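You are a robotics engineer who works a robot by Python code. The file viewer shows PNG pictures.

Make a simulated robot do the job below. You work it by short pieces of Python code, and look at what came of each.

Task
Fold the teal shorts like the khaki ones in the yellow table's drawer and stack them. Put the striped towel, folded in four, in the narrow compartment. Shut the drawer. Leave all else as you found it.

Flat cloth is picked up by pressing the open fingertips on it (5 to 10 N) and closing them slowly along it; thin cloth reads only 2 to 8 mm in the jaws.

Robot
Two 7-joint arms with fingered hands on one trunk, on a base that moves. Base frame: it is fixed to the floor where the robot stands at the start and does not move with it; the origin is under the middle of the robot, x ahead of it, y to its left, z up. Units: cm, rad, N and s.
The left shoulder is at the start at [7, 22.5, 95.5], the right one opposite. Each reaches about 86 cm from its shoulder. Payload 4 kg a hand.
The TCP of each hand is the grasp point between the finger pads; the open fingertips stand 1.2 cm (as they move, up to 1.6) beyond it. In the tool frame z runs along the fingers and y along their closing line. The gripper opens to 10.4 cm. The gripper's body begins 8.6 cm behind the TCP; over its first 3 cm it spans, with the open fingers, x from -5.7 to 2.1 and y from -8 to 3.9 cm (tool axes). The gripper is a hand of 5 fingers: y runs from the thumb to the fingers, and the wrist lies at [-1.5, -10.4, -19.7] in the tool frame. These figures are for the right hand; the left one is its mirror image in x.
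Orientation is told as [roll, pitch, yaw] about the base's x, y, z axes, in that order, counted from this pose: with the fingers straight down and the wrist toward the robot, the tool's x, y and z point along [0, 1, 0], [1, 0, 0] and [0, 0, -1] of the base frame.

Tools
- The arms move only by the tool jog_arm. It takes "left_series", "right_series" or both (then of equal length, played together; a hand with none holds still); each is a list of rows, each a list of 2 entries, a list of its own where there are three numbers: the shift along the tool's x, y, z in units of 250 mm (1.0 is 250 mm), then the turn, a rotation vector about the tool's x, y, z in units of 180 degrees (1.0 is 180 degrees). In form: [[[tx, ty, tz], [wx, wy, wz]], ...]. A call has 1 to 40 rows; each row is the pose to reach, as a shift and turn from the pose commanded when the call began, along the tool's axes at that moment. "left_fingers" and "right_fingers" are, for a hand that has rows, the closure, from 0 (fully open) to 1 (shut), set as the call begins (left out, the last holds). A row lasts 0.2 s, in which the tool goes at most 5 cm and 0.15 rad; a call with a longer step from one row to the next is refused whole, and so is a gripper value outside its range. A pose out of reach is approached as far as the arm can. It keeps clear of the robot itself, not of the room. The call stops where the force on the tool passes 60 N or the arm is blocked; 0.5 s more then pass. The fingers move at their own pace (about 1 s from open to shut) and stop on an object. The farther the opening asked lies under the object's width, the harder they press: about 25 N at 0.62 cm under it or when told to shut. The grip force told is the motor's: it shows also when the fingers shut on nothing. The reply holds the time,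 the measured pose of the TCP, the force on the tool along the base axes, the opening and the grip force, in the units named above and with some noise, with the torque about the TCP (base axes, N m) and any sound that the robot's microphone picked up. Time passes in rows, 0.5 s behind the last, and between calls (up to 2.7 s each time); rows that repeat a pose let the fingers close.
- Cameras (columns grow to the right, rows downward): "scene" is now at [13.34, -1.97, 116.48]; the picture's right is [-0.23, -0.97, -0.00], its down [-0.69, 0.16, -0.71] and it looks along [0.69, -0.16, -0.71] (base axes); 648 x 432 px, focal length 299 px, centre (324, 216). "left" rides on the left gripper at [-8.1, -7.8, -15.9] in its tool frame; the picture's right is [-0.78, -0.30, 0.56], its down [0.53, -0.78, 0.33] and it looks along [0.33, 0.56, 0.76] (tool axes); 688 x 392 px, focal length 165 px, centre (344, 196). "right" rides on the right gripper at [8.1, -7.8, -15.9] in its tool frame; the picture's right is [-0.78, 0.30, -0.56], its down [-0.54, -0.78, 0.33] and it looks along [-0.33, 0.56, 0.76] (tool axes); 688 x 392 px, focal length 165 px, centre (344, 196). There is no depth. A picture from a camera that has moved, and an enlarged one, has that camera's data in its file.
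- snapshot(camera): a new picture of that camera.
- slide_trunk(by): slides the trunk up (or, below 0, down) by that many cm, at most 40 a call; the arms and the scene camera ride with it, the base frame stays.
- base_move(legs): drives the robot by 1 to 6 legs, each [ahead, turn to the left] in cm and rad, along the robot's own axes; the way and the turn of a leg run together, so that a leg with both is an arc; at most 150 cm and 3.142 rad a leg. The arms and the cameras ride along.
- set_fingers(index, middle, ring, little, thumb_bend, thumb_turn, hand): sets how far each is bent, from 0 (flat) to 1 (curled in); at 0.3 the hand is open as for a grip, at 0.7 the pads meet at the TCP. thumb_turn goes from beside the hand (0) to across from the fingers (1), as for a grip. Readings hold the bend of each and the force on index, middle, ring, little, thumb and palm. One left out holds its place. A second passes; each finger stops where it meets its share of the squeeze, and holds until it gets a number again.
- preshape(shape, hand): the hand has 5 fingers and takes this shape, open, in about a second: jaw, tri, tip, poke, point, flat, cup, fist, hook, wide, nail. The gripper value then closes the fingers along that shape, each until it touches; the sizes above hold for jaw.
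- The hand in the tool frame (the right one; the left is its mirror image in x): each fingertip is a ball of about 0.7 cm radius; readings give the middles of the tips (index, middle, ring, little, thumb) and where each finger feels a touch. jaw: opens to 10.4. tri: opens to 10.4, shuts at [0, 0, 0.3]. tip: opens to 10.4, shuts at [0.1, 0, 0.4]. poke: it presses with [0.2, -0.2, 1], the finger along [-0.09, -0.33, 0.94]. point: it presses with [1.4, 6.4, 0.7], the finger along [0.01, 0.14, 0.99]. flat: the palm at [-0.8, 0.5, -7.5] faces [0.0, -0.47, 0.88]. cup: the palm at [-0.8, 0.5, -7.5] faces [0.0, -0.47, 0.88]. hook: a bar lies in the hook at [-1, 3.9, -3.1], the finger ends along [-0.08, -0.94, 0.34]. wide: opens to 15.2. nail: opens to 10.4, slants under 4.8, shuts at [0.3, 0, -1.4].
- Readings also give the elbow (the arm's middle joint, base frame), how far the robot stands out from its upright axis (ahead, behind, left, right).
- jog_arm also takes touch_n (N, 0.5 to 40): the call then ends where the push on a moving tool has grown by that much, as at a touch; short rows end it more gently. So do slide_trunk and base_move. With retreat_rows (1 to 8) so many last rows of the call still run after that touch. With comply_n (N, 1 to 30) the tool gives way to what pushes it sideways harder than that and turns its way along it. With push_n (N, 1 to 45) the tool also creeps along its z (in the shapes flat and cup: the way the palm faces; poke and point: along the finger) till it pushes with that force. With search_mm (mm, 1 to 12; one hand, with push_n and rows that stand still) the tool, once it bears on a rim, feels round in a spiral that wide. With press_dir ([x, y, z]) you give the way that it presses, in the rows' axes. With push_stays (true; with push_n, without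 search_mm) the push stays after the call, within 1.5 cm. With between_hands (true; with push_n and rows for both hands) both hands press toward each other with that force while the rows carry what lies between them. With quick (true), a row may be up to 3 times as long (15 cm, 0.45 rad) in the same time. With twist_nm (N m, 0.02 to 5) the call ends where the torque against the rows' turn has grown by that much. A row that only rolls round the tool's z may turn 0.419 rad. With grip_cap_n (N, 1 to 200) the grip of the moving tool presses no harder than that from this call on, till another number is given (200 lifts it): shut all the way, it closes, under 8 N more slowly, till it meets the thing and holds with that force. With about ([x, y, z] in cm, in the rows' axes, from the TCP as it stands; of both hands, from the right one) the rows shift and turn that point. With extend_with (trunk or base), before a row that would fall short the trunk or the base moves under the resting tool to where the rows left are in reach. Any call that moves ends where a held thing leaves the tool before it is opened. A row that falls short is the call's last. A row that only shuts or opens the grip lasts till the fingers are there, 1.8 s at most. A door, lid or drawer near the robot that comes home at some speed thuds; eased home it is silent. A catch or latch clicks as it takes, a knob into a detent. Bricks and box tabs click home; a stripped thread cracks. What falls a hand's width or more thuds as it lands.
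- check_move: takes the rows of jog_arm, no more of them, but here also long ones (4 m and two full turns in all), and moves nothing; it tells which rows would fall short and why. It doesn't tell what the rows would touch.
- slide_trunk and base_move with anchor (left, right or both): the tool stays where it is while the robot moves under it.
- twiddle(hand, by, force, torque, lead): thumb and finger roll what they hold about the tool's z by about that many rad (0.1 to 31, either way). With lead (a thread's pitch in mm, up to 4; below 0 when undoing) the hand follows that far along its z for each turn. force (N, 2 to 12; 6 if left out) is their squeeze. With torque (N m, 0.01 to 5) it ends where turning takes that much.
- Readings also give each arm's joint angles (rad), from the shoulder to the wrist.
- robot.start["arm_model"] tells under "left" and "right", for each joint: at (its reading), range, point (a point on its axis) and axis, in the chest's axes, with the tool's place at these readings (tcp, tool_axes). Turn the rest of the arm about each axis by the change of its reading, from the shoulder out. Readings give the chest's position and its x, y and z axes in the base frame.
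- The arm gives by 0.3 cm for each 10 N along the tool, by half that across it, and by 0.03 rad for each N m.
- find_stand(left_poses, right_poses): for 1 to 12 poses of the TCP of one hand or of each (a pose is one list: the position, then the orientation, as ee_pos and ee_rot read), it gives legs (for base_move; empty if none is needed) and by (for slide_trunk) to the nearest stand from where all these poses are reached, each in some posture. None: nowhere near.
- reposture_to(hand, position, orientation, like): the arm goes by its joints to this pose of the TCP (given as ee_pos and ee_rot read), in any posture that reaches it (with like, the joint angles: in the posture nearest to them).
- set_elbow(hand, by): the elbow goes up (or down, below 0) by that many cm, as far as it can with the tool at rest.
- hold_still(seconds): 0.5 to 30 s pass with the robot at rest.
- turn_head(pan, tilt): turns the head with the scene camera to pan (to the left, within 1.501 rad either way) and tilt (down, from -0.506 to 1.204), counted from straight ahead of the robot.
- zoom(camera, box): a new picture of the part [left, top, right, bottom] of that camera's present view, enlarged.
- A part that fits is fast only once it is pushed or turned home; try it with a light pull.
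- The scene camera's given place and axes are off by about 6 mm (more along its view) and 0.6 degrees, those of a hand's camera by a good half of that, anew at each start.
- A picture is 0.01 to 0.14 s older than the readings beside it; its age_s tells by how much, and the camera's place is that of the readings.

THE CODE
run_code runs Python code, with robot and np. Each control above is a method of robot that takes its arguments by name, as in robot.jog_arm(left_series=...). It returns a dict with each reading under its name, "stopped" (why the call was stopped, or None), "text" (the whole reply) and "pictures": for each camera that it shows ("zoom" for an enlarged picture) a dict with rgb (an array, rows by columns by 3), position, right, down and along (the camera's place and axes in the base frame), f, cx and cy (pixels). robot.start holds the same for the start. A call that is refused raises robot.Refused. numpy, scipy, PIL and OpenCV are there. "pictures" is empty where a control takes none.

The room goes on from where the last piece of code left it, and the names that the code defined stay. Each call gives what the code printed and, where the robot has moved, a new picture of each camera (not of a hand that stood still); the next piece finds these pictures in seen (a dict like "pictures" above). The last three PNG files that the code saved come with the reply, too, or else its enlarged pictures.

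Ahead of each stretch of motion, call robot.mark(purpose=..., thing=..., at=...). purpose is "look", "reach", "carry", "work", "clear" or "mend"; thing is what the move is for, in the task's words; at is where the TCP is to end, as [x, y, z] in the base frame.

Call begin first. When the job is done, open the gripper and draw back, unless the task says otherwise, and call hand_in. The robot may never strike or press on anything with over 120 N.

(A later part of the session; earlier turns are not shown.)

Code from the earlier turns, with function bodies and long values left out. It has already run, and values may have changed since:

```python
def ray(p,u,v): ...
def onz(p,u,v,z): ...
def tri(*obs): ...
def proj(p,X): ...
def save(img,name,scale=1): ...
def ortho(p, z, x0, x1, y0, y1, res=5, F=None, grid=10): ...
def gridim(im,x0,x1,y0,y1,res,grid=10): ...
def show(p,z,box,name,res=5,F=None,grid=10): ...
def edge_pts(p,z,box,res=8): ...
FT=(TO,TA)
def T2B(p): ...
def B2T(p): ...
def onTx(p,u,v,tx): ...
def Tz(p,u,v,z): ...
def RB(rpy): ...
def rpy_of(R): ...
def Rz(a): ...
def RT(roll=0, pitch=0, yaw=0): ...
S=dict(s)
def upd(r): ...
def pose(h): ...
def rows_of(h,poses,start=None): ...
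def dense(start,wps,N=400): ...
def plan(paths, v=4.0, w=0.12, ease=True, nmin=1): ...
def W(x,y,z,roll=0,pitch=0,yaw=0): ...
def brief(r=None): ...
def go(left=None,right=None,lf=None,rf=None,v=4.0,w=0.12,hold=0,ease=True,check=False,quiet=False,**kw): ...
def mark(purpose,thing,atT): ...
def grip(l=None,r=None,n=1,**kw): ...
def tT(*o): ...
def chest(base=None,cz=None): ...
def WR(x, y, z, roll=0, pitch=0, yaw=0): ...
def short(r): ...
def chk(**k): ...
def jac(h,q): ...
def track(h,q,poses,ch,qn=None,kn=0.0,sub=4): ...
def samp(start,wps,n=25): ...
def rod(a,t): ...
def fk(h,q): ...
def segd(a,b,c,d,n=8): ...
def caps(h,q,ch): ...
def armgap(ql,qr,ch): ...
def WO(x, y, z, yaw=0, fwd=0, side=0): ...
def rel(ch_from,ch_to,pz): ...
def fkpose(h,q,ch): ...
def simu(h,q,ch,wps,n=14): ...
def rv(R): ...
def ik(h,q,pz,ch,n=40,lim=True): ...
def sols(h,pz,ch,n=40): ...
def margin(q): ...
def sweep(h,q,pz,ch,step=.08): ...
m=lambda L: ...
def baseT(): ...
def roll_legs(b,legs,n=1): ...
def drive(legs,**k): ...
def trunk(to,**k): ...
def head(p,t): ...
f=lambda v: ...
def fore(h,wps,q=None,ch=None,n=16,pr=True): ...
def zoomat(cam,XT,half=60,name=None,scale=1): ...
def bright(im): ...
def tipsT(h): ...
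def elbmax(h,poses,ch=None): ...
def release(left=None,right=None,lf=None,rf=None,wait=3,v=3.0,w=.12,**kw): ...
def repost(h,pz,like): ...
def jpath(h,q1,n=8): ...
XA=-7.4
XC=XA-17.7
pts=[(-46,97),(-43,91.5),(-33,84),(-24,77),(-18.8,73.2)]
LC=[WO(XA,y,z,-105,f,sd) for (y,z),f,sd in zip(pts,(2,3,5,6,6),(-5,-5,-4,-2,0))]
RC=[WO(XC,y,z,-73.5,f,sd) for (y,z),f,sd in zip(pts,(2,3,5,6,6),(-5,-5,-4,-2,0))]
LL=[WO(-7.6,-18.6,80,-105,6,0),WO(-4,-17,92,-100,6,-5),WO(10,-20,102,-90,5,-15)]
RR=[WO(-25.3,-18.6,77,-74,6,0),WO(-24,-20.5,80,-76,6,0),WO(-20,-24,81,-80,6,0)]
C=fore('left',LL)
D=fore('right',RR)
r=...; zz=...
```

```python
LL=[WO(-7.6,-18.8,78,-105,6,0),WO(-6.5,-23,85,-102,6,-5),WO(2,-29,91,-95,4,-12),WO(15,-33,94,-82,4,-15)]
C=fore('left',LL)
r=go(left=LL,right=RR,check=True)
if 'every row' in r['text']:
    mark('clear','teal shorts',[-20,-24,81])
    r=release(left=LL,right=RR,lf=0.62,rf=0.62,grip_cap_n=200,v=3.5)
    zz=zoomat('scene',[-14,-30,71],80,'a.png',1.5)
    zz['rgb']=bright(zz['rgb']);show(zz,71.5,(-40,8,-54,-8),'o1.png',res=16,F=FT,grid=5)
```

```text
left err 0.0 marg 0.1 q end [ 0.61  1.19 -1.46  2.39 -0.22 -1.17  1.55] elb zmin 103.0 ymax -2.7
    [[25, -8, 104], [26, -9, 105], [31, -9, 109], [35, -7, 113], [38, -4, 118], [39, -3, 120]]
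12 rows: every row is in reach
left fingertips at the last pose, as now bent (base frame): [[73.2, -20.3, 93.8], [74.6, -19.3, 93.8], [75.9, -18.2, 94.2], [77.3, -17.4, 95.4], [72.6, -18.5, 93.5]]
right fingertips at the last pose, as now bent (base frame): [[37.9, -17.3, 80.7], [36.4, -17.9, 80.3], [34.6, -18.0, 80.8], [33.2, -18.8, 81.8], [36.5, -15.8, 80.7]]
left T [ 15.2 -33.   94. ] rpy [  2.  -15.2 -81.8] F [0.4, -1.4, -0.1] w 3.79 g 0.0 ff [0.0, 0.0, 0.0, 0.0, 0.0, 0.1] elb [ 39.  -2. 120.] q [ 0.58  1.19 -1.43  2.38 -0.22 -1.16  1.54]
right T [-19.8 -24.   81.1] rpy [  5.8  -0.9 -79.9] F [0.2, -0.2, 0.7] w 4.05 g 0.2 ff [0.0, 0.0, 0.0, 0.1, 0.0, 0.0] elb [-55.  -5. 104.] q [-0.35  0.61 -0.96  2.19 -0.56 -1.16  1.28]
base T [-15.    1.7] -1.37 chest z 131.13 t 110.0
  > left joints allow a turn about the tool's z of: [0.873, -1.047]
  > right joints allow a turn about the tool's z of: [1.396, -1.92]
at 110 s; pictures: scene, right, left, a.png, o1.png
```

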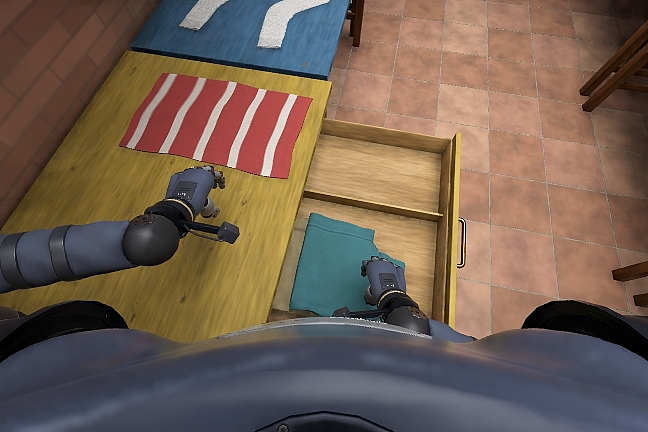

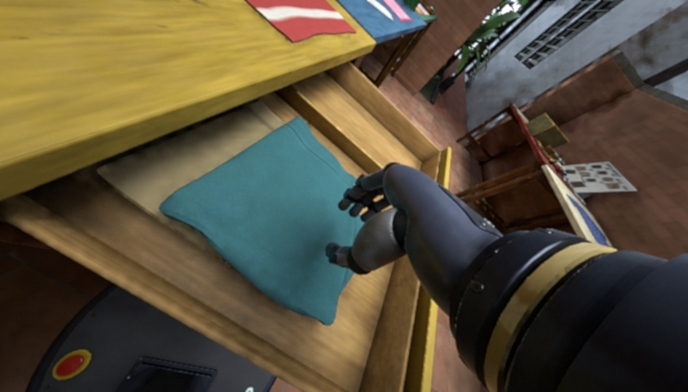

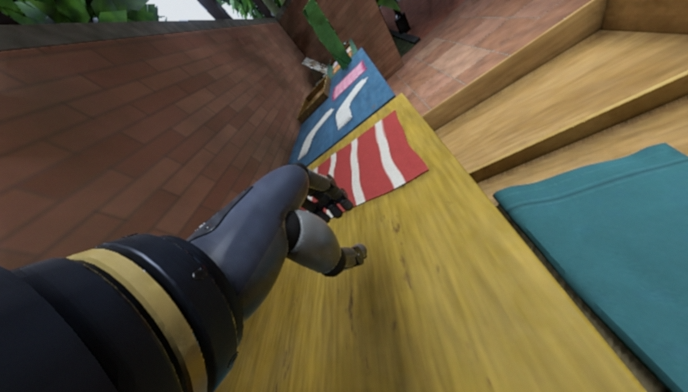

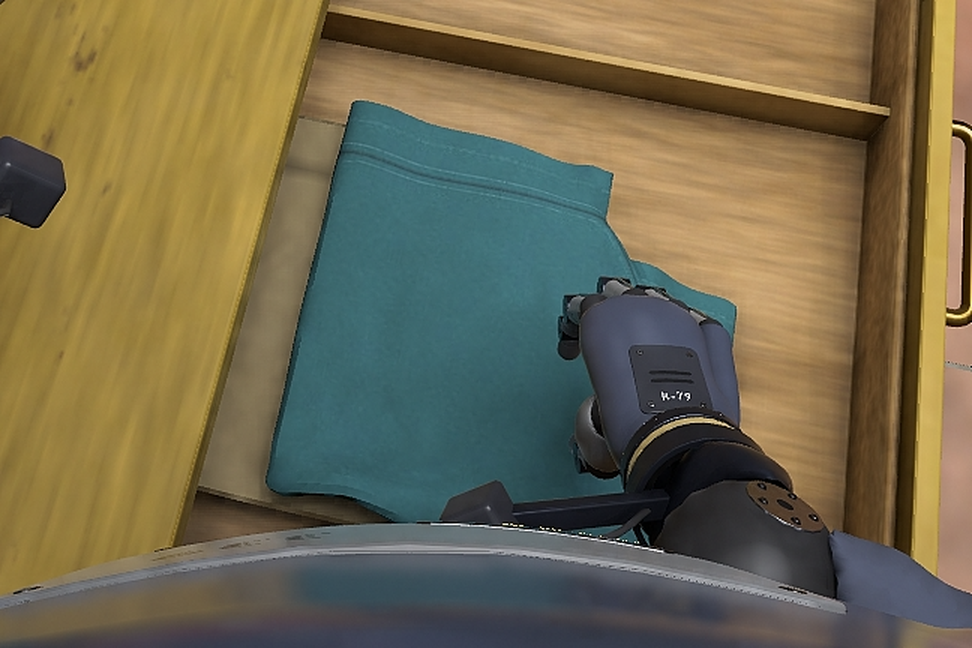

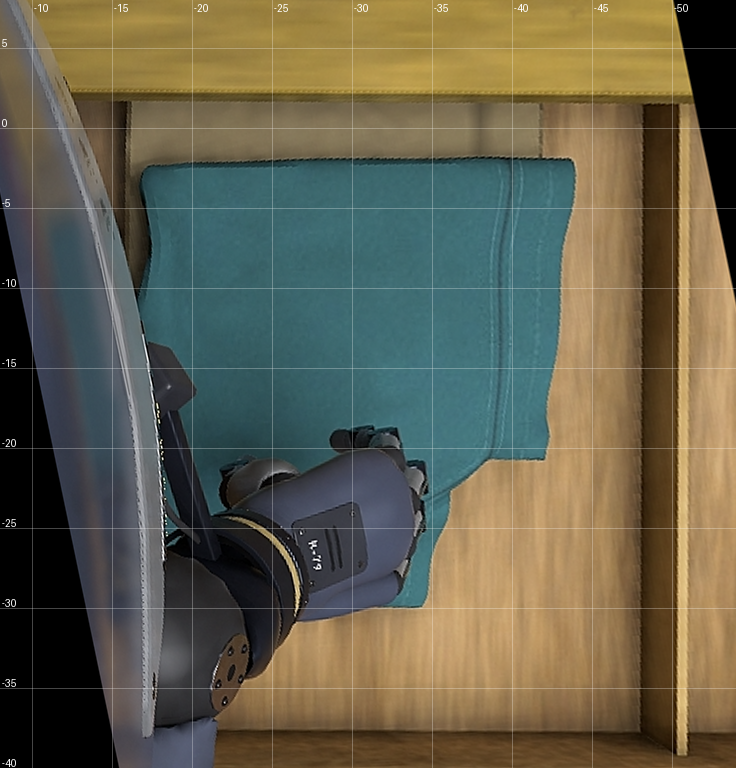

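```python
mark('reach','teal shorts',[-9.8,-28.3,71.2])
r=go(right=[WO(-13,-27.5,78.5,-87,5),WO(-9.8,-28.3,74,-90,5)],rf=0.13,v=3,quiet=True)
r=go(right=[WO(-9.8,-28.3,69.8,-90,5)],v=0.6,ease=False,touch_n=3)
print(tipsT('right'))
mark('work','teal shorts',[-2.6,-27.2,71.2])
zs_=B2T(pose('right')[0])[2]
if r['stopped']:
    r=go(right=[WO(-9.8,-28.3,zs_,-90,5),WO(-6.2,-27.75,zs_,-90,5)],v=0.6,push_n=4)
    zz=zoomat('scene',[-14,-30,71],80,'a.png',1.5)
    zz['rgb']=bright(zz['rgb']);show(zz,71.5,(-40,8,-54,-8),'o1.png',res=16,F=FT,grid=5)
```

```text
STOPPED: stopped in row 7 (right hand): the force on the tool changed by as much as was asked; the commanded pose now lies on the row's line, as far along as the tool got
left T [ 15.2 -33.   93.9] rpy [  2.1 -15.3 -81.9] F [-1.0, 0.4, 0.6] w 3.79 g 0.1 ff [0.0, 0.1, 0.0, 0.1, 0.0, 0.0] elb [ 39.  -2. 120.] q [ 0.58  1.2  -1.43  2.38 -0.22 -1.16  1.54]
right T [ -9.8 -28.4  71.6] rpy [  5.   -0.3 -90.2] F [-0.1, -0.3, 1.9] w 9.08 g 0.0 ff [0.0, 0.0, 0.0, 0.0, 0.0, 0.0] elb [-41.  -7.  99.] q [-0.17  0.18 -0.96  1.63 -0.67 -1.13  1.42]
base T [-15.    1.7] -1.37 chest z 131.12 t 113.8
  > right joints allow a turn about the tool's z of: [0.698, -2.094]
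  > stopped in row 7 (right hand): the force on the tool changed by as much as was asked; the commanded pose now lies on the row's line, as far along as the tool got
[[ -9.12 -33.66  71.31]
 [-10.96 -33.59  71.13]
 [-12.51 -33.64  71.35]
 [-14.11 -33.45  72.71]
 [ -9.84 -23.1   71.26]]
left T [ 15.2 -33.   94. ] rpy [  2.1 -15.4 -81.9] F [-0.2, 0.4, 0.1] w 3.79 g 0.1 ff [0.0, 0.0, 0.0, 0.1, 0.1, 0.0] elb [ 39.  -2. 120.] q [ 0.58  1.2  -1.43  2.38 -0.22 -1.16  1.54]
right T [ -6.2 -27.7  71.6] rpy [  4.8   0.1 -90.2] F [-2.4, 0.2, 3.3] w 9.04 g 0.1 ff [0.1, 0.0, 0.0, 0.1, 0.0, 0.1] elb [-37.  -6.  98.] q [-0.15  0.08 -0.98  1.55 -0.71 -1.15  1.42]
base T [-15.    1.7] -1.37 chest z 131.12 t 116.1
  > right joints allow a turn about the tool's z of: [0.349, -2.094]
at 116 s; pictures: scene, right, a.png, o1.png
```

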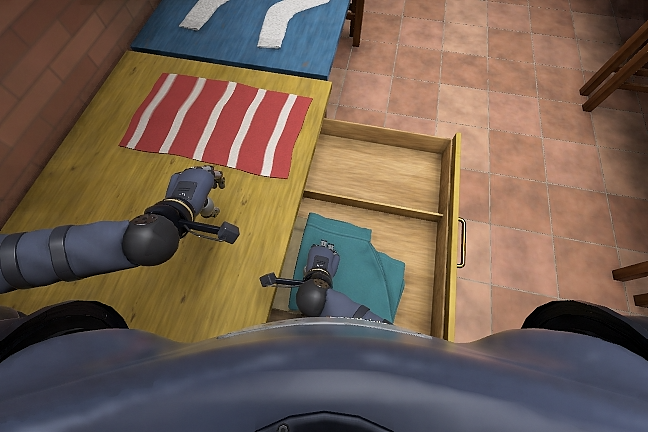

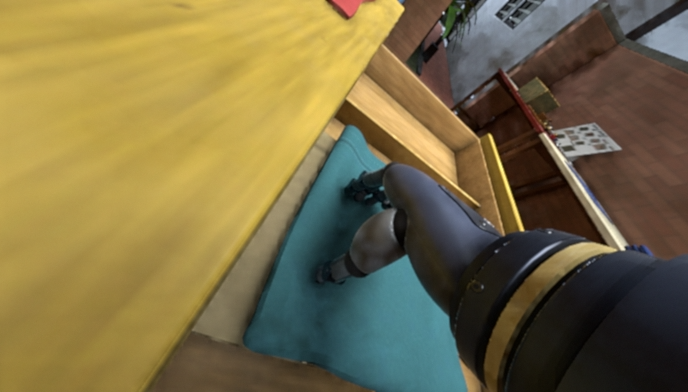

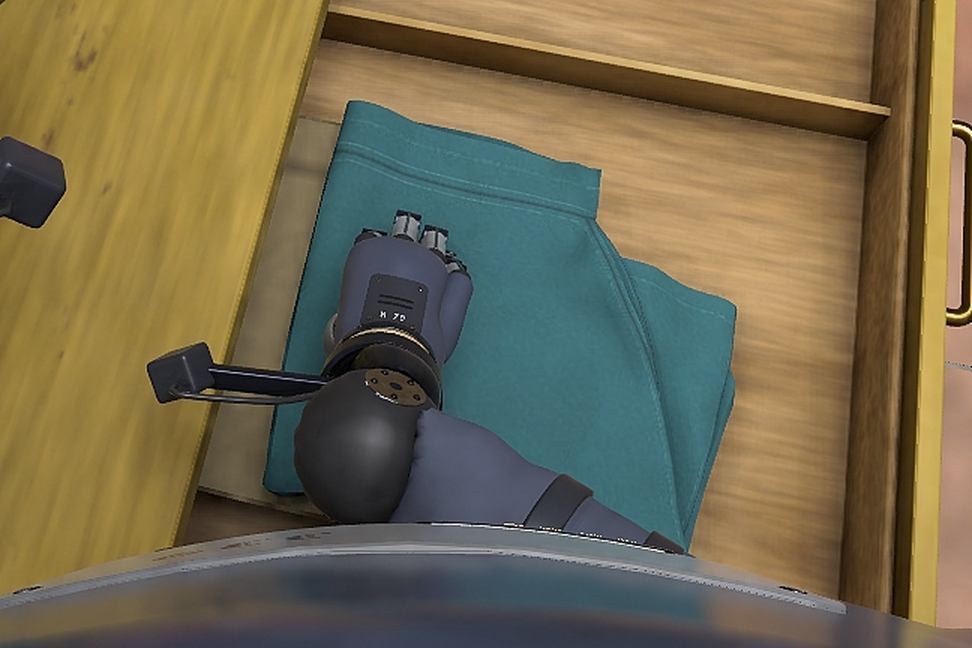

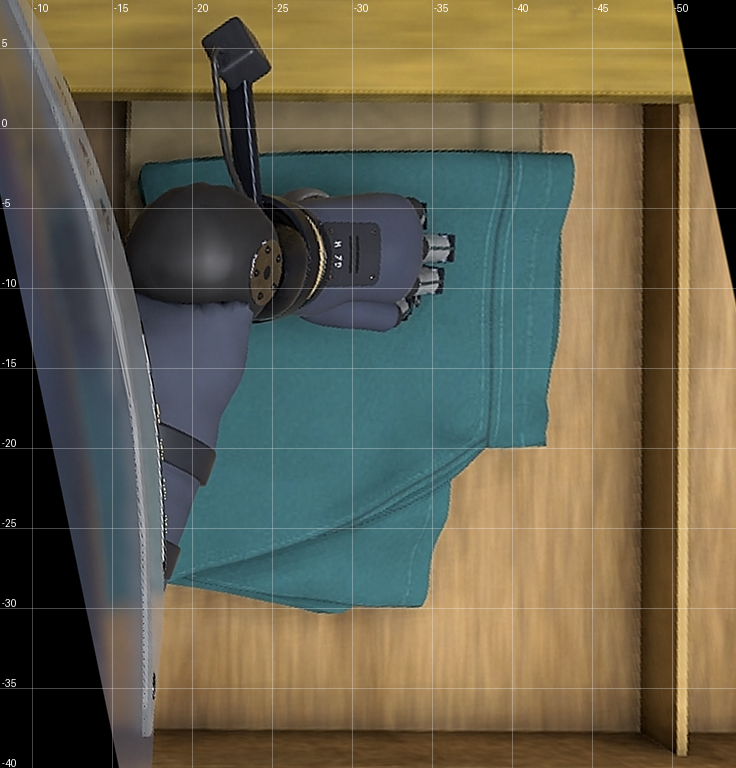

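```python
r=grip(r=0.13,n=3,push_n=12)
zs_=B2T(pose('right')[0])[2]
pl=plan({'right':[WO(-3.0,-27.3,zs_,-90,5)]},0.45,.1)
r=upd(robot.jog_arm(right_series=rows_of('right',pl['right']),push_n=12));brief(r)
print(tipsT('right'))
zz=zoomat('scene',[-14,-30,71],80,'a.png',1.5)
zz['rgb']=bright(zz['rgb']);show(zz,71.5,(-40,8,-54,-8),'o1.png',res=16,F=FT,grid=5)
```

```text
left T [ 15.2 -32.8  94. ] rpy [  2.1 -15.4 -81.9] F [0.2, 0.0, -0.3] w 3.79 g 0.1 ff [0.1, 0.0, 0.0, 0.0, 0.1, 0.1] elb [ 39.  -2. 120.] q [ 0.58  1.2  -1.43  2.38 -0.22 -1.16  1.54]
right T [ -6.2 -27.6  71.3] rpy [  4.8  -0.4 -90.2] F [-2.4, 1.4, 9.1] w 8.98 g 0.0 ff [0.0, 0.0, 0.0, 0.0, 0.1, 0.0] elb [-37.  -6.  98.] q [-0.15  0.08 -0.98  1.53 -0.72 -1.14  1.43]
base T [-15.    1.7] -1.37 chest z 131.11 t 117.2
  > right joints allow a turn about the tool's z of: [0.349, -2.094]
left T [ 15.2 -32.9  94. ] rpy [  2.1 -15.4 -81.9] F [-0.4, -0.1, 0.5] w 3.79 g 0.1 ff [0.0, 0.0, 0.0, 0.1, 0.1, 0.0] elb [ 39.  -2. 120.] q [ 0.58  1.2  -1.43  2.38 -0.22 -1.16  1.54]
right T [ -3.1 -27.5  71. ] rpy [  4.8   0.  -89.9] F [-3.0, -2.6, 8.5] w 9.21 g 0.1 ff [0.0, 0.1, 0.0, 0.0, 0.0, 0.0] elb [-34.  -6.  98.] q [-0.12 -0.01 -0.99  1.44 -0.74 -1.14  1.44]
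base T [-15.    1.7] -1.37 chest z 131.05 t 119.5
  > right joints allow a turn about the tool's z of: [0.175, -2.094]
[[ -2.57 -32.79  70.64]
 [ -4.2  -32.83  70.62]
 [ -5.92 -32.78  70.75]
 [ -7.44 -32.68  72.25]
 [ -2.99 -22.22  70.61]]
at 119 s; pictures: scene, right, a.png, o1.png
```

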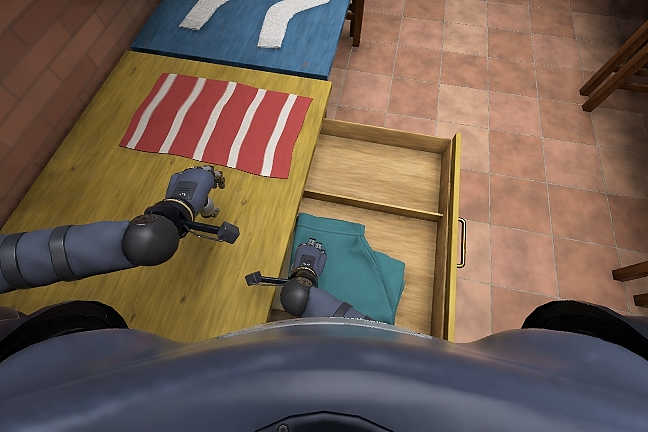

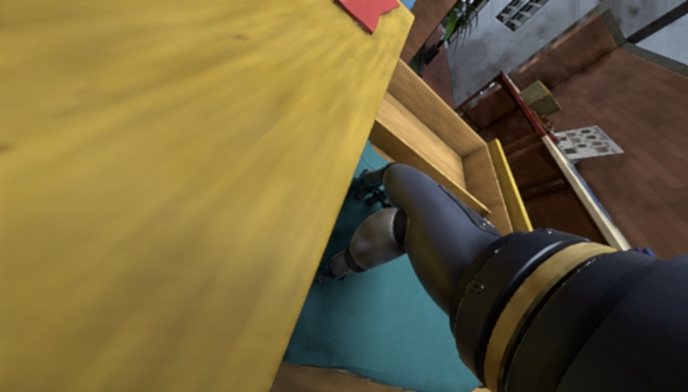

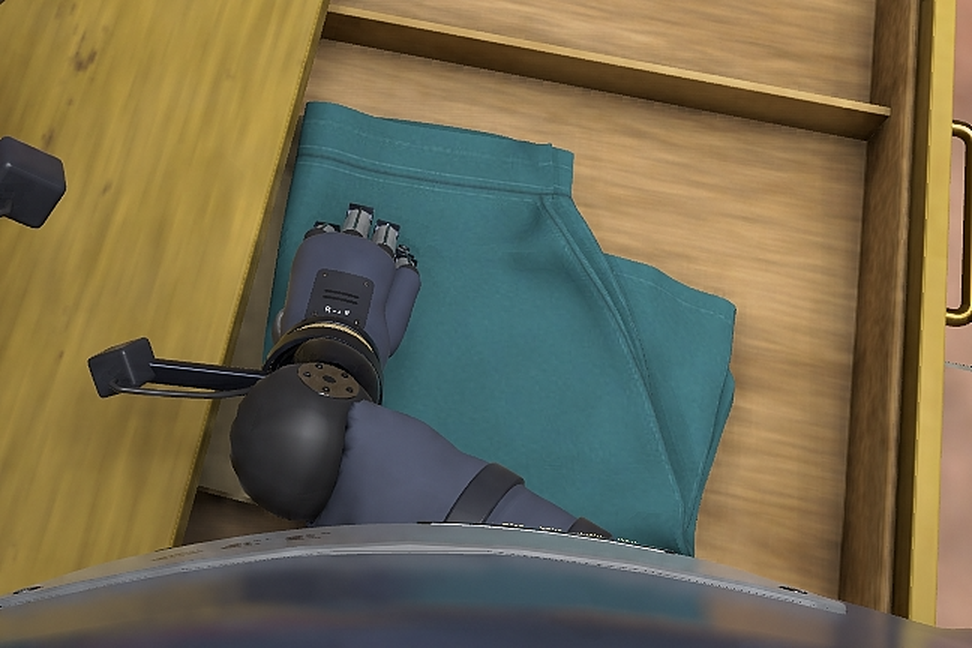

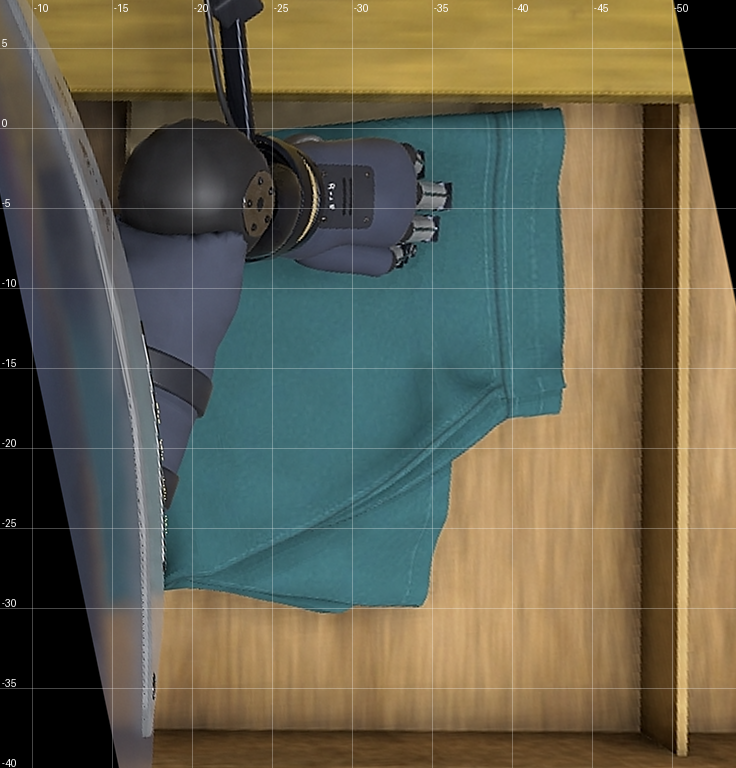

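```python
RA=[WO(-3.6,-27.5,75,-90,5),WO(-12,-25,79,-78,3),WO(-25,-19.5,77,-50,0)]
fore('right',RA);r=go(right=RA,check=True)
if 'every row' in r['text']:
    mark('mend','teal shorts',[-25,-18.5,69])
    p0=pose('right')
    r=go(right=RA,v=3.5)
    pr_=robot.snapshot(camera='right')['pictures']['right'];pr_['rgb']=bright(pr_['rgb'])
    show(pr_,71,(-36,10,-46,-6),'o1.png',res=16,F=FT,grid=2);save(pr_['rgb'],'a.png',1.5)
    zz=zoomat('scene',[-14,-30,71],80,'b.png',1.3)
```

```text
right err 0.0 marg 0.37 q end [-0.33  0.88 -1.07  2.13 -0.54 -0.8   1.08] elb zmin 98.2 ymax -5.4
    [[-36, -6, 98], [-42, -5, 99], [-49, -6, 101], [-55, -7, 104], [-60, -8, 108], [-61, -9, 109]]
10 rows: every row is in reach
right fingertips at the last pose, as now bent (base frame): [[35.8, -16.3, 76.2], [34.8, -17.7, 76.2], [33.7, -19.0, 76.5], [32.7, -20.0, 78.1], [27.2, -10.1, 76.2]]
left T [ 15.2 -32.9  93.9] rpy [  2.1 -15.3 -81.9] F [-0.7, 0.0, 0.4] w 3.79 g 0.0 ff [0.1, 0.0, 0.0, 0.0, 0.0, 0.0] elb [ 39.  -2. 120.] q [ 0.58  1.2  -1.43  2.38 -0.22 -1.16  1.54]
right T [-24.9 -19.4  76.6] rpy [  0.7   0.3 -49.7] F [-0.5, -0.6, -0.5] w 8.8 g 0.1 ff [0.0, 0.0, 0.0, 0.0, 0.0, 0.1] elb [-61.  -9. 110.] q [-0.33  0.87 -1.06  2.12 -0.51 -0.78  1.07]
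base T [-15.    1.7] -1.37 chest z 131.04 t 122.0
  > right joints allow a turn about the tool's z of: [2.094, -1.571]
at 122 s; pictures: scene, right, o1.png, a.png, b.png
```

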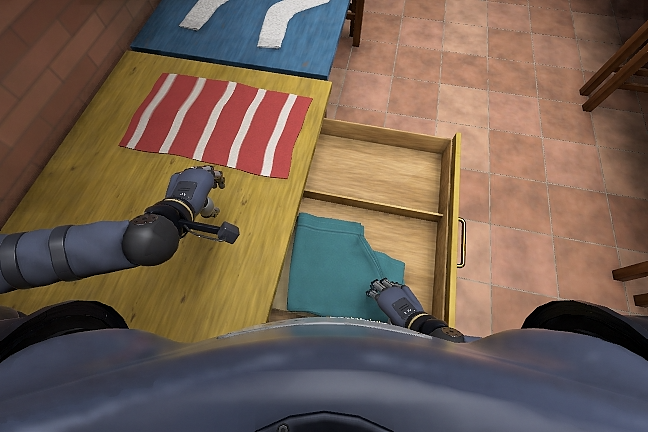

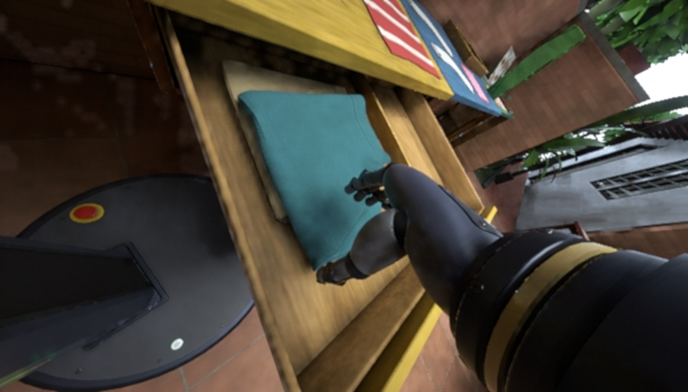

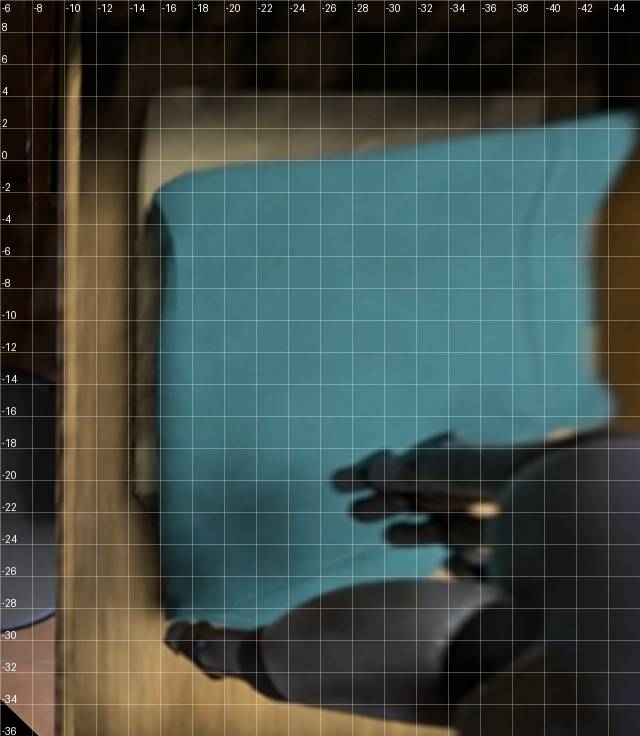

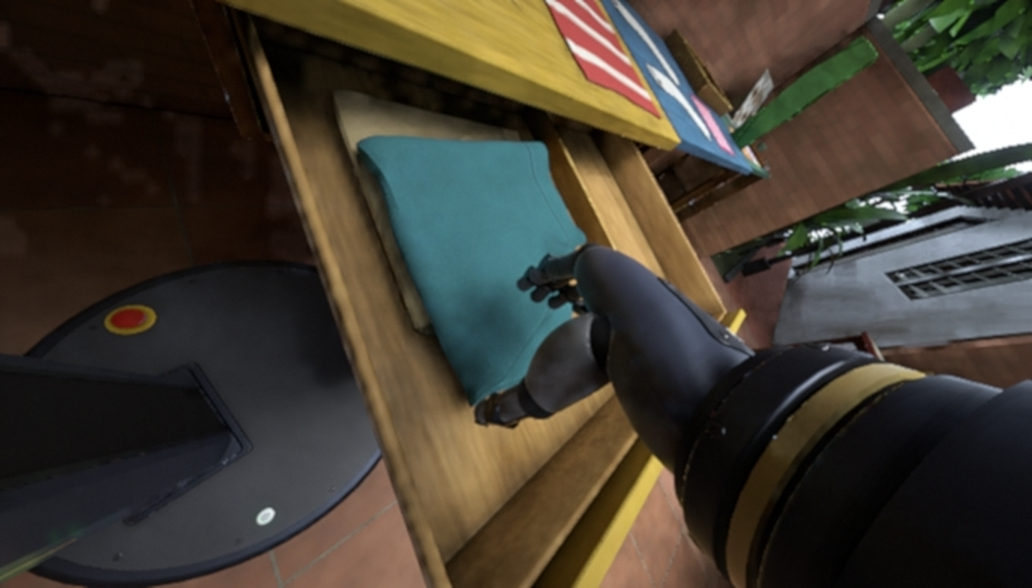

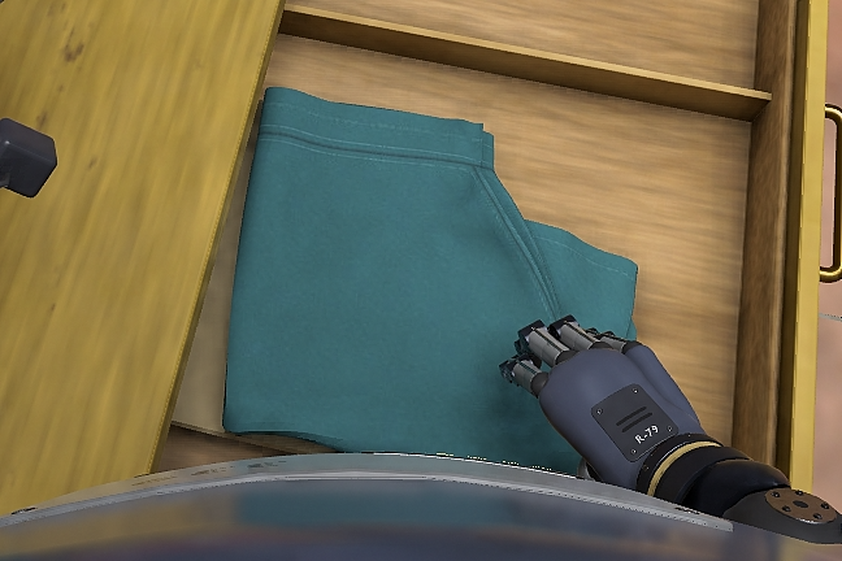

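```python
LA=[WO(2,-28,90,-88,3,-10),WO(-8.3,-21,83,-92,2,-2),WO(-9.3,-18.3,74.5,-92,2,0)]
RA=[WO(-25.3,-17.8,73.5,-56,0)]
C=fore('left',LA);D=fore('right',RA)
r=go(left=LA,right=RA,check=True)
if 'every row' in r['text']:
    r=go(left=LA,right=RA,lf=0.52,rf=0.52,v=3.5)
    print(tipsT('left'),tipsT('right'))
    a_=zoomat('left',[-14,-17,71],80,'a.png',1.4);b_=zoomat('right',[-18,-17,71],100,'b.png',1.4)
    a_['rgb']=bright(a_['rgb']);show(a_,71,(-32,2,-28,-10),'o1.png',res=22,F=FT,grid=2)
```

```text
left err 0.0 marg 0.1 q end [ 0.25  0.45 -1.74  1.89 -0.48 -1.4   1.56] elb zmin 101.3 ymax -3.4
    [[36, -5, 114], [33, -7, 110], [28, -8, 105], [24, -7, 103], [22, -6, 102], [22, -5, 101]]
right err 0.0 marg 0.4 q end [-0.43  0.78 -1.02  2.   -0.69 -0.77  1.21] elb zmin 108.1 ymax -5.4
    [[-61, -8, 109], [-60, -7, 109], [-60, -7, 109], [-60, -6, 108], [-59, -6, 108], [-59, -5, 108]]
12 rows: every row is in reach
left fingertips at the last pose, as now bent (base frame): [[46.3, -12.2, 74.1], [48.0, -11.9, 74.1], [49.6, -11.6, 74.6], [51.0, -11.6, 76.0], [46.0, -6.6, 74.2]]
right fingertips at the last pose, as now bent (base frame): [[34.8, -15.4, 73.0], [33.5, -16.5, 73.0], [32.5, -17.7, 73.4], [31.2, -18.7, 75.0], [26.9, -8.3, 73.1]]
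left T [ -9.4 -18.3  74.4] rpy [  1.9   0.  -92. ] F [0.7, -0.2, 0.0] w 4.81 g 0.0 ff [0.0, 0.0, 0.0, 0.0, 0.1, 0.1] elb [ 22.  -5. 101.] q [ 0.25  0.45 -1.74  1.88 -0.48 -1.4   1.56]
right T [-25.3 -17.9  73.4] rpy [  0.2  -0.3 -56.3] F [0.0, 0.2, -0.6] w 4.95 g 0.1 ff [0.0, 0.0, 0.1, 0.0, 0.1, 0.0] elb [-59.  -5. 108.] q [-0.43  0.78 -1.01  1.99 -0.7  -0.76  1.22]
base T [-15.    1.7] -1.37 chest z 131.06 t 125.1
  > left joints allow a turn about the tool's z of: [1.745, -1.745]
  > right joints allow a turn about the tool's z of: [1.92, -1.571]
[[-10.08 -21.45  73.95]
 [ -8.42 -21.51  74.01]
 [ -6.75 -21.55  74.46]
 [ -5.33 -21.85  75.82]
 [ -9.34 -15.06  74.06]] [[-22.99 -20.22  73.03]
 [-24.51 -21.24  72.98]
 [-25.73 -22.08  73.39]
 [-26.87 -23.14  74.6 ]
 [-27.18 -15.11  73.06]]
at 125 s; pictures: scene, right, left, a.png, b.png, o1.png
```

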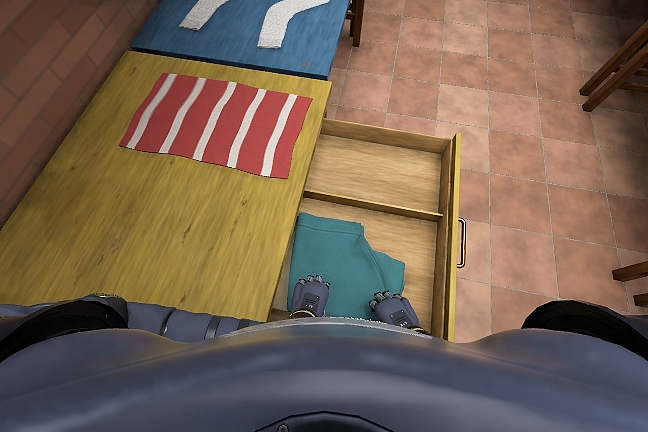

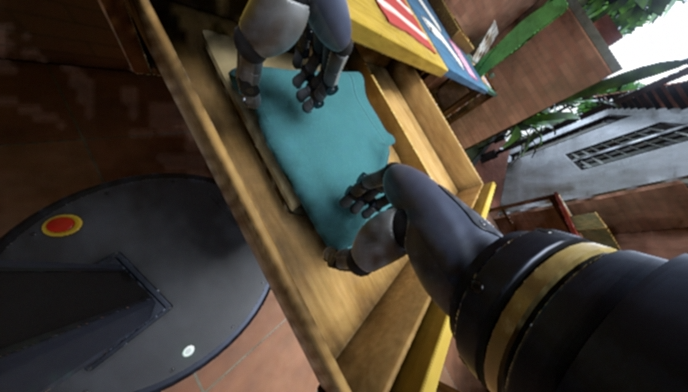

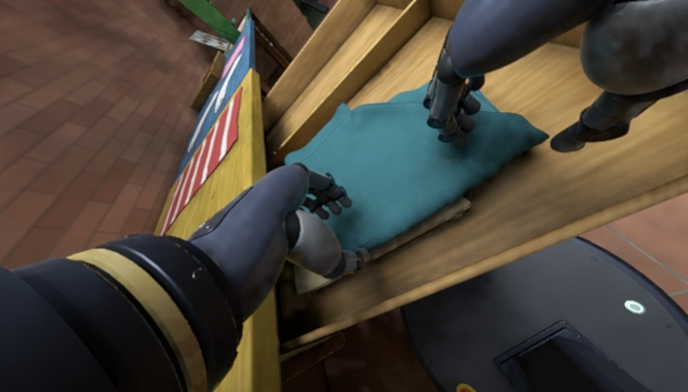

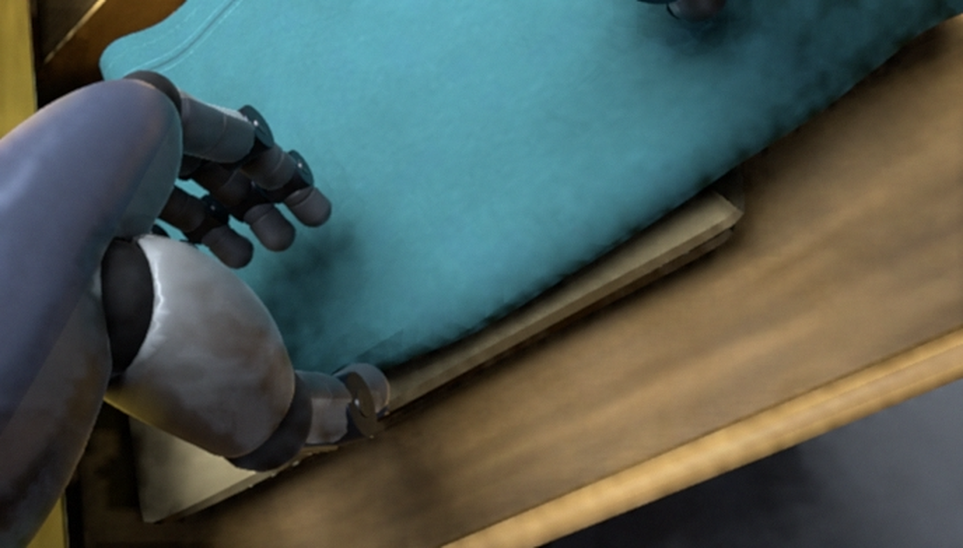

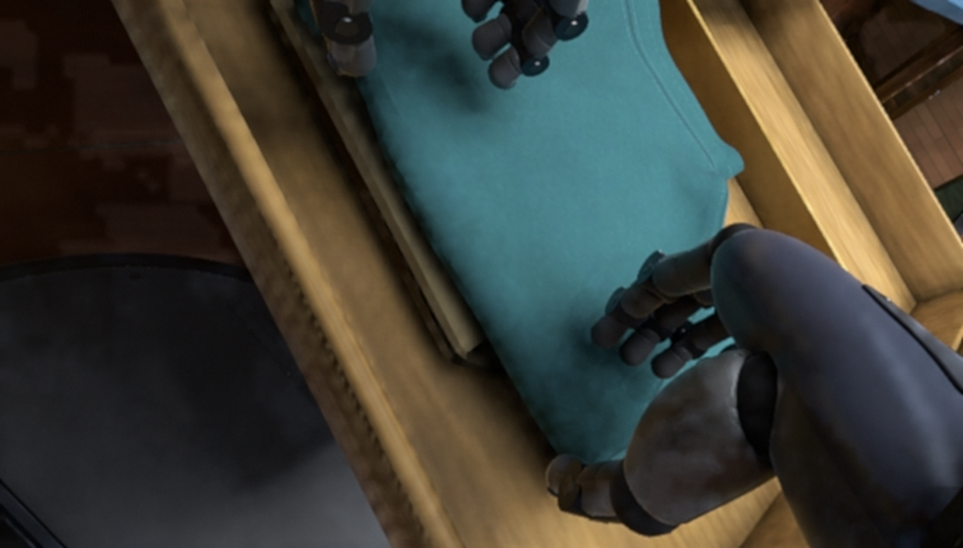

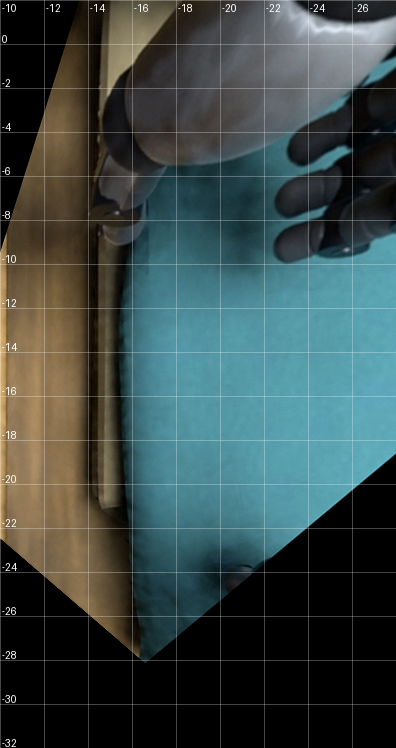

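```python
r=go(left=[WO(-9.3,-17.8,72.2,-92,2,0)],right=[WO(-25.3,-18.1,70.6,-56,0)],v=0.8,ease=False,touch_n=4,quiet=True);print(r['stopped'])
r=grip(l=0.52,r=0.52,n=7,push_n=7)
print(tipsT('left'),tipsT('right'))
a_=zoomat('left',[-22,-17,70],70,'a.png',1.4);b_=zoomat('right',[-10,-18,71],60,'b.png',1.4)
```

```text
stopped in row 4 (right hand): the force on the tool changed by as much as was asked; the commanded pose now lies on the row's line, as far along as the tool got
left T [ -9.4 -17.9  71.3] rpy [  2.1  -0.5 -91.9] F [-0.4, -0.1, 4.7] w 4.9 g 0.0 ff [0.0, 0.1, 0.1, 0.1, 0.0, 0.0] elb [ 21.  -4. 101.] q [ 0.22  0.43 -1.74  1.77 -0.52 -1.32  1.61]
right T [-25.2 -18.   71.2] rpy [  0.   -0.1 -55.8] F [-1.5, 0.9, 6.3] w 4.94 g 0.1 ff [0.0, 0.0, 0.0, 0.0, 0.1, 0.0] elb [-58.  -5. 107.] q [-0.4   0.75 -1.02  1.91 -0.71 -0.72  1.25]
base T [-15.    1.7] -1.37 chest z 131.01 t 128.8
  > left joints allow a turn about the tool's z of: [1.745, -1.745]
  > right joints allow a turn about the tool's z of: [1.92, -1.571]
[[-10.04 -21.01  70.92]
 [ -8.38 -21.06  70.98]
 [ -6.7  -21.09  71.44]
 [ -5.29 -21.38  72.81]
 [ -9.31 -14.61  70.98]] [[-23.   -20.27  70.79]
 [-24.44 -21.37  70.83]
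 [-25.65 -22.22  71.24]
 [-26.77 -23.29  72.46]
 [-27.16 -15.27  70.92]]
at 130 s; pictures: scene, right, left, a.png, b.png
```

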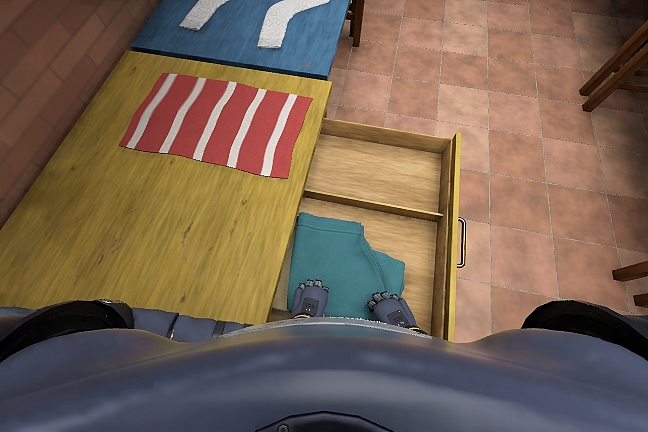

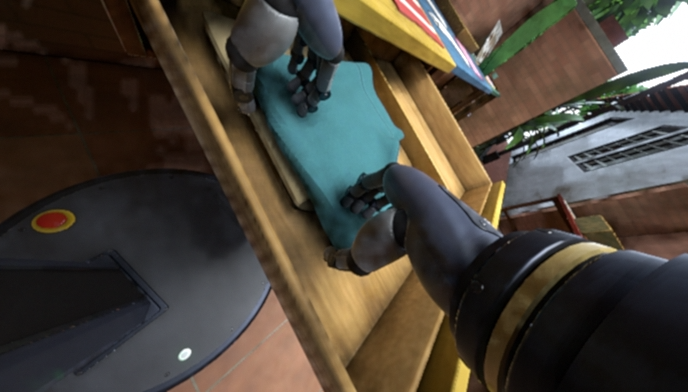

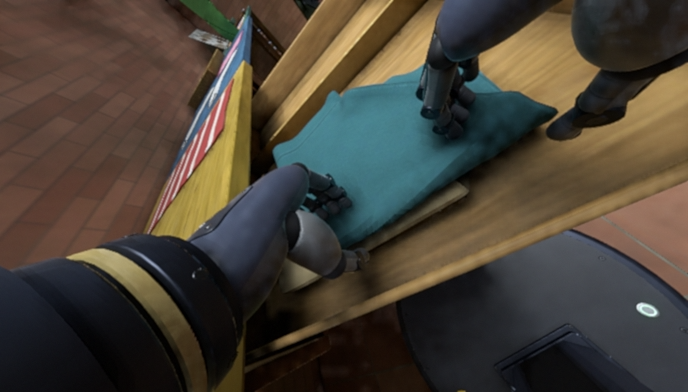

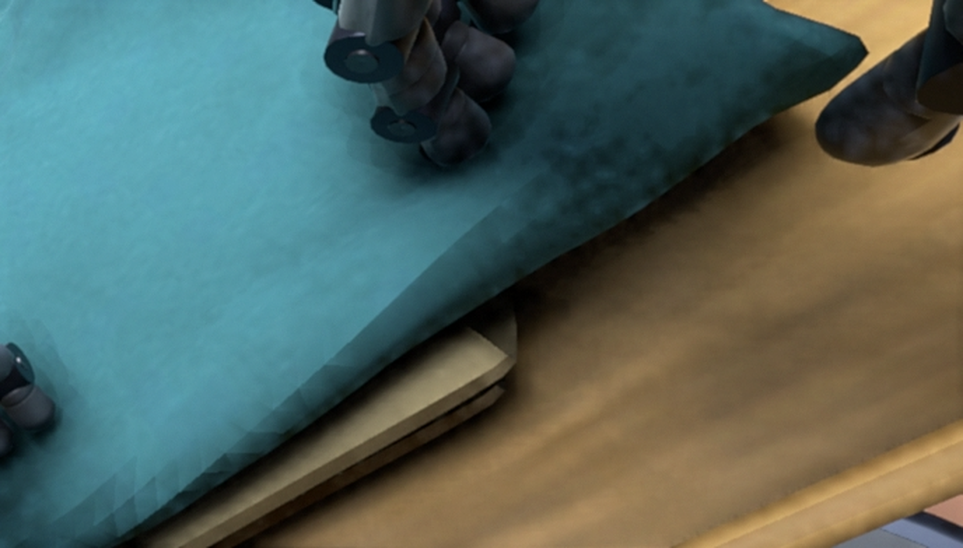

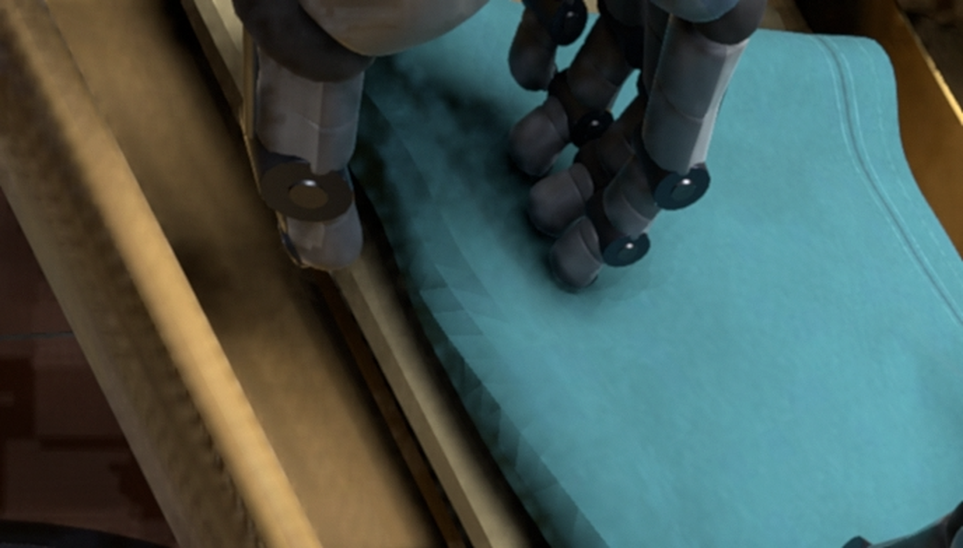

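```python
rows=[[[0,min(i,9)/9*1.4/25,0],[0,0,0]] for i in range(1,12)]
r=upd(robot.jog_arm(left_series=rows,right_series=rows,left_fingers=1.0,right_fingers=1.0,push_n=6,grip_cap_n=7));brief(r)
r=grip(l=1.0,r=1.0,n=3,push_n=5,grip_cap_n=14)
print(tipsT('left'),tipsT('right'))
a_=zoomat('left',[-22,-18,71],70,'a.png',1.4);b_=zoomat('right',[-10,-19,71],60,'b.png',1.4)
```

```text
left T [ -9.3 -19.2  71.3] rpy [  1.9  -0.1 -92. ] F [-0.9, 2.7, 7.1] w 0.95 g 7.5 ff [0.1, 0.1, 0.0, 0.1, 0.0, 0.0] elb [ 21.  -5. 101.] q [ 0.24  0.42 -1.72  1.76 -0.49 -1.3   1.59]
right T [-24.5 -19.1  71. ] rpy [  0.    0.2 -55.8] F [0.2, 0.5, 5.0] w 0.01 g 6.9 ff [0.1, 0.1, 0.0, 0.0, 0.1, 0.0] elb [-58.  -6. 107.] q [-0.36  0.73 -1.03  1.9  -0.66 -0.73  1.2 ]
base T [-15.    1.7] -1.37 chest z 130.94 t 135.4
  > left joints allow a turn about the tool's z of: [1.745, -1.745]
  > right joints allow a turn about the tool's z of: [1.92, -1.571]
left T [ -9.2 -19.3  71.6] rpy [  1.9  -0.1 -92. ] F [-0.6, 1.1, 5.9] w 0.58 g 14.1 ff [0.0, 0.0, 0.0, 0.0, 0.0, 0.1] elb [ 21.  -5. 101.] q [ 0.24  0.42 -1.72  1.77 -0.49 -1.31  1.59]
right T [-24.5 -19.1  71. ] rpy [  0.    0.2 -55.8] F [0.1, 0.8, 4.9] w 0.01 g 14.1 ff [0.0, 0.0, 0.1, 0.0, 0.0, 0.0] elb [-58.  -6. 107.] q [-0.36  0.73 -1.03  1.9  -0.66 -0.73  1.2 ]
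base T [-15.    1.7] -1.37 chest z 130.94 t 136.7
  > left joints allow a turn about the tool's z of: [1.745, -1.745]
  > right joints allow a turn about the tool's z of: [1.745, -1.571]
[[ -9.83 -20.39  71.3 ]
 [ -8.13 -20.1   71.06]
 [ -6.58 -19.77  71.73]
 [ -5.03 -19.93  72.87]
 [ -9.12 -18.08  71.2 ]] [[-23.76 -19.29  70.51]
 [-25.34 -20.15  70.52]
 [-26.68 -20.65  70.96]
 [-27.85 -21.71  72.16]
 [-24.98 -18.36  70.56]]
at 138 s; pictures: scene, right, left, a.png, b.png
```

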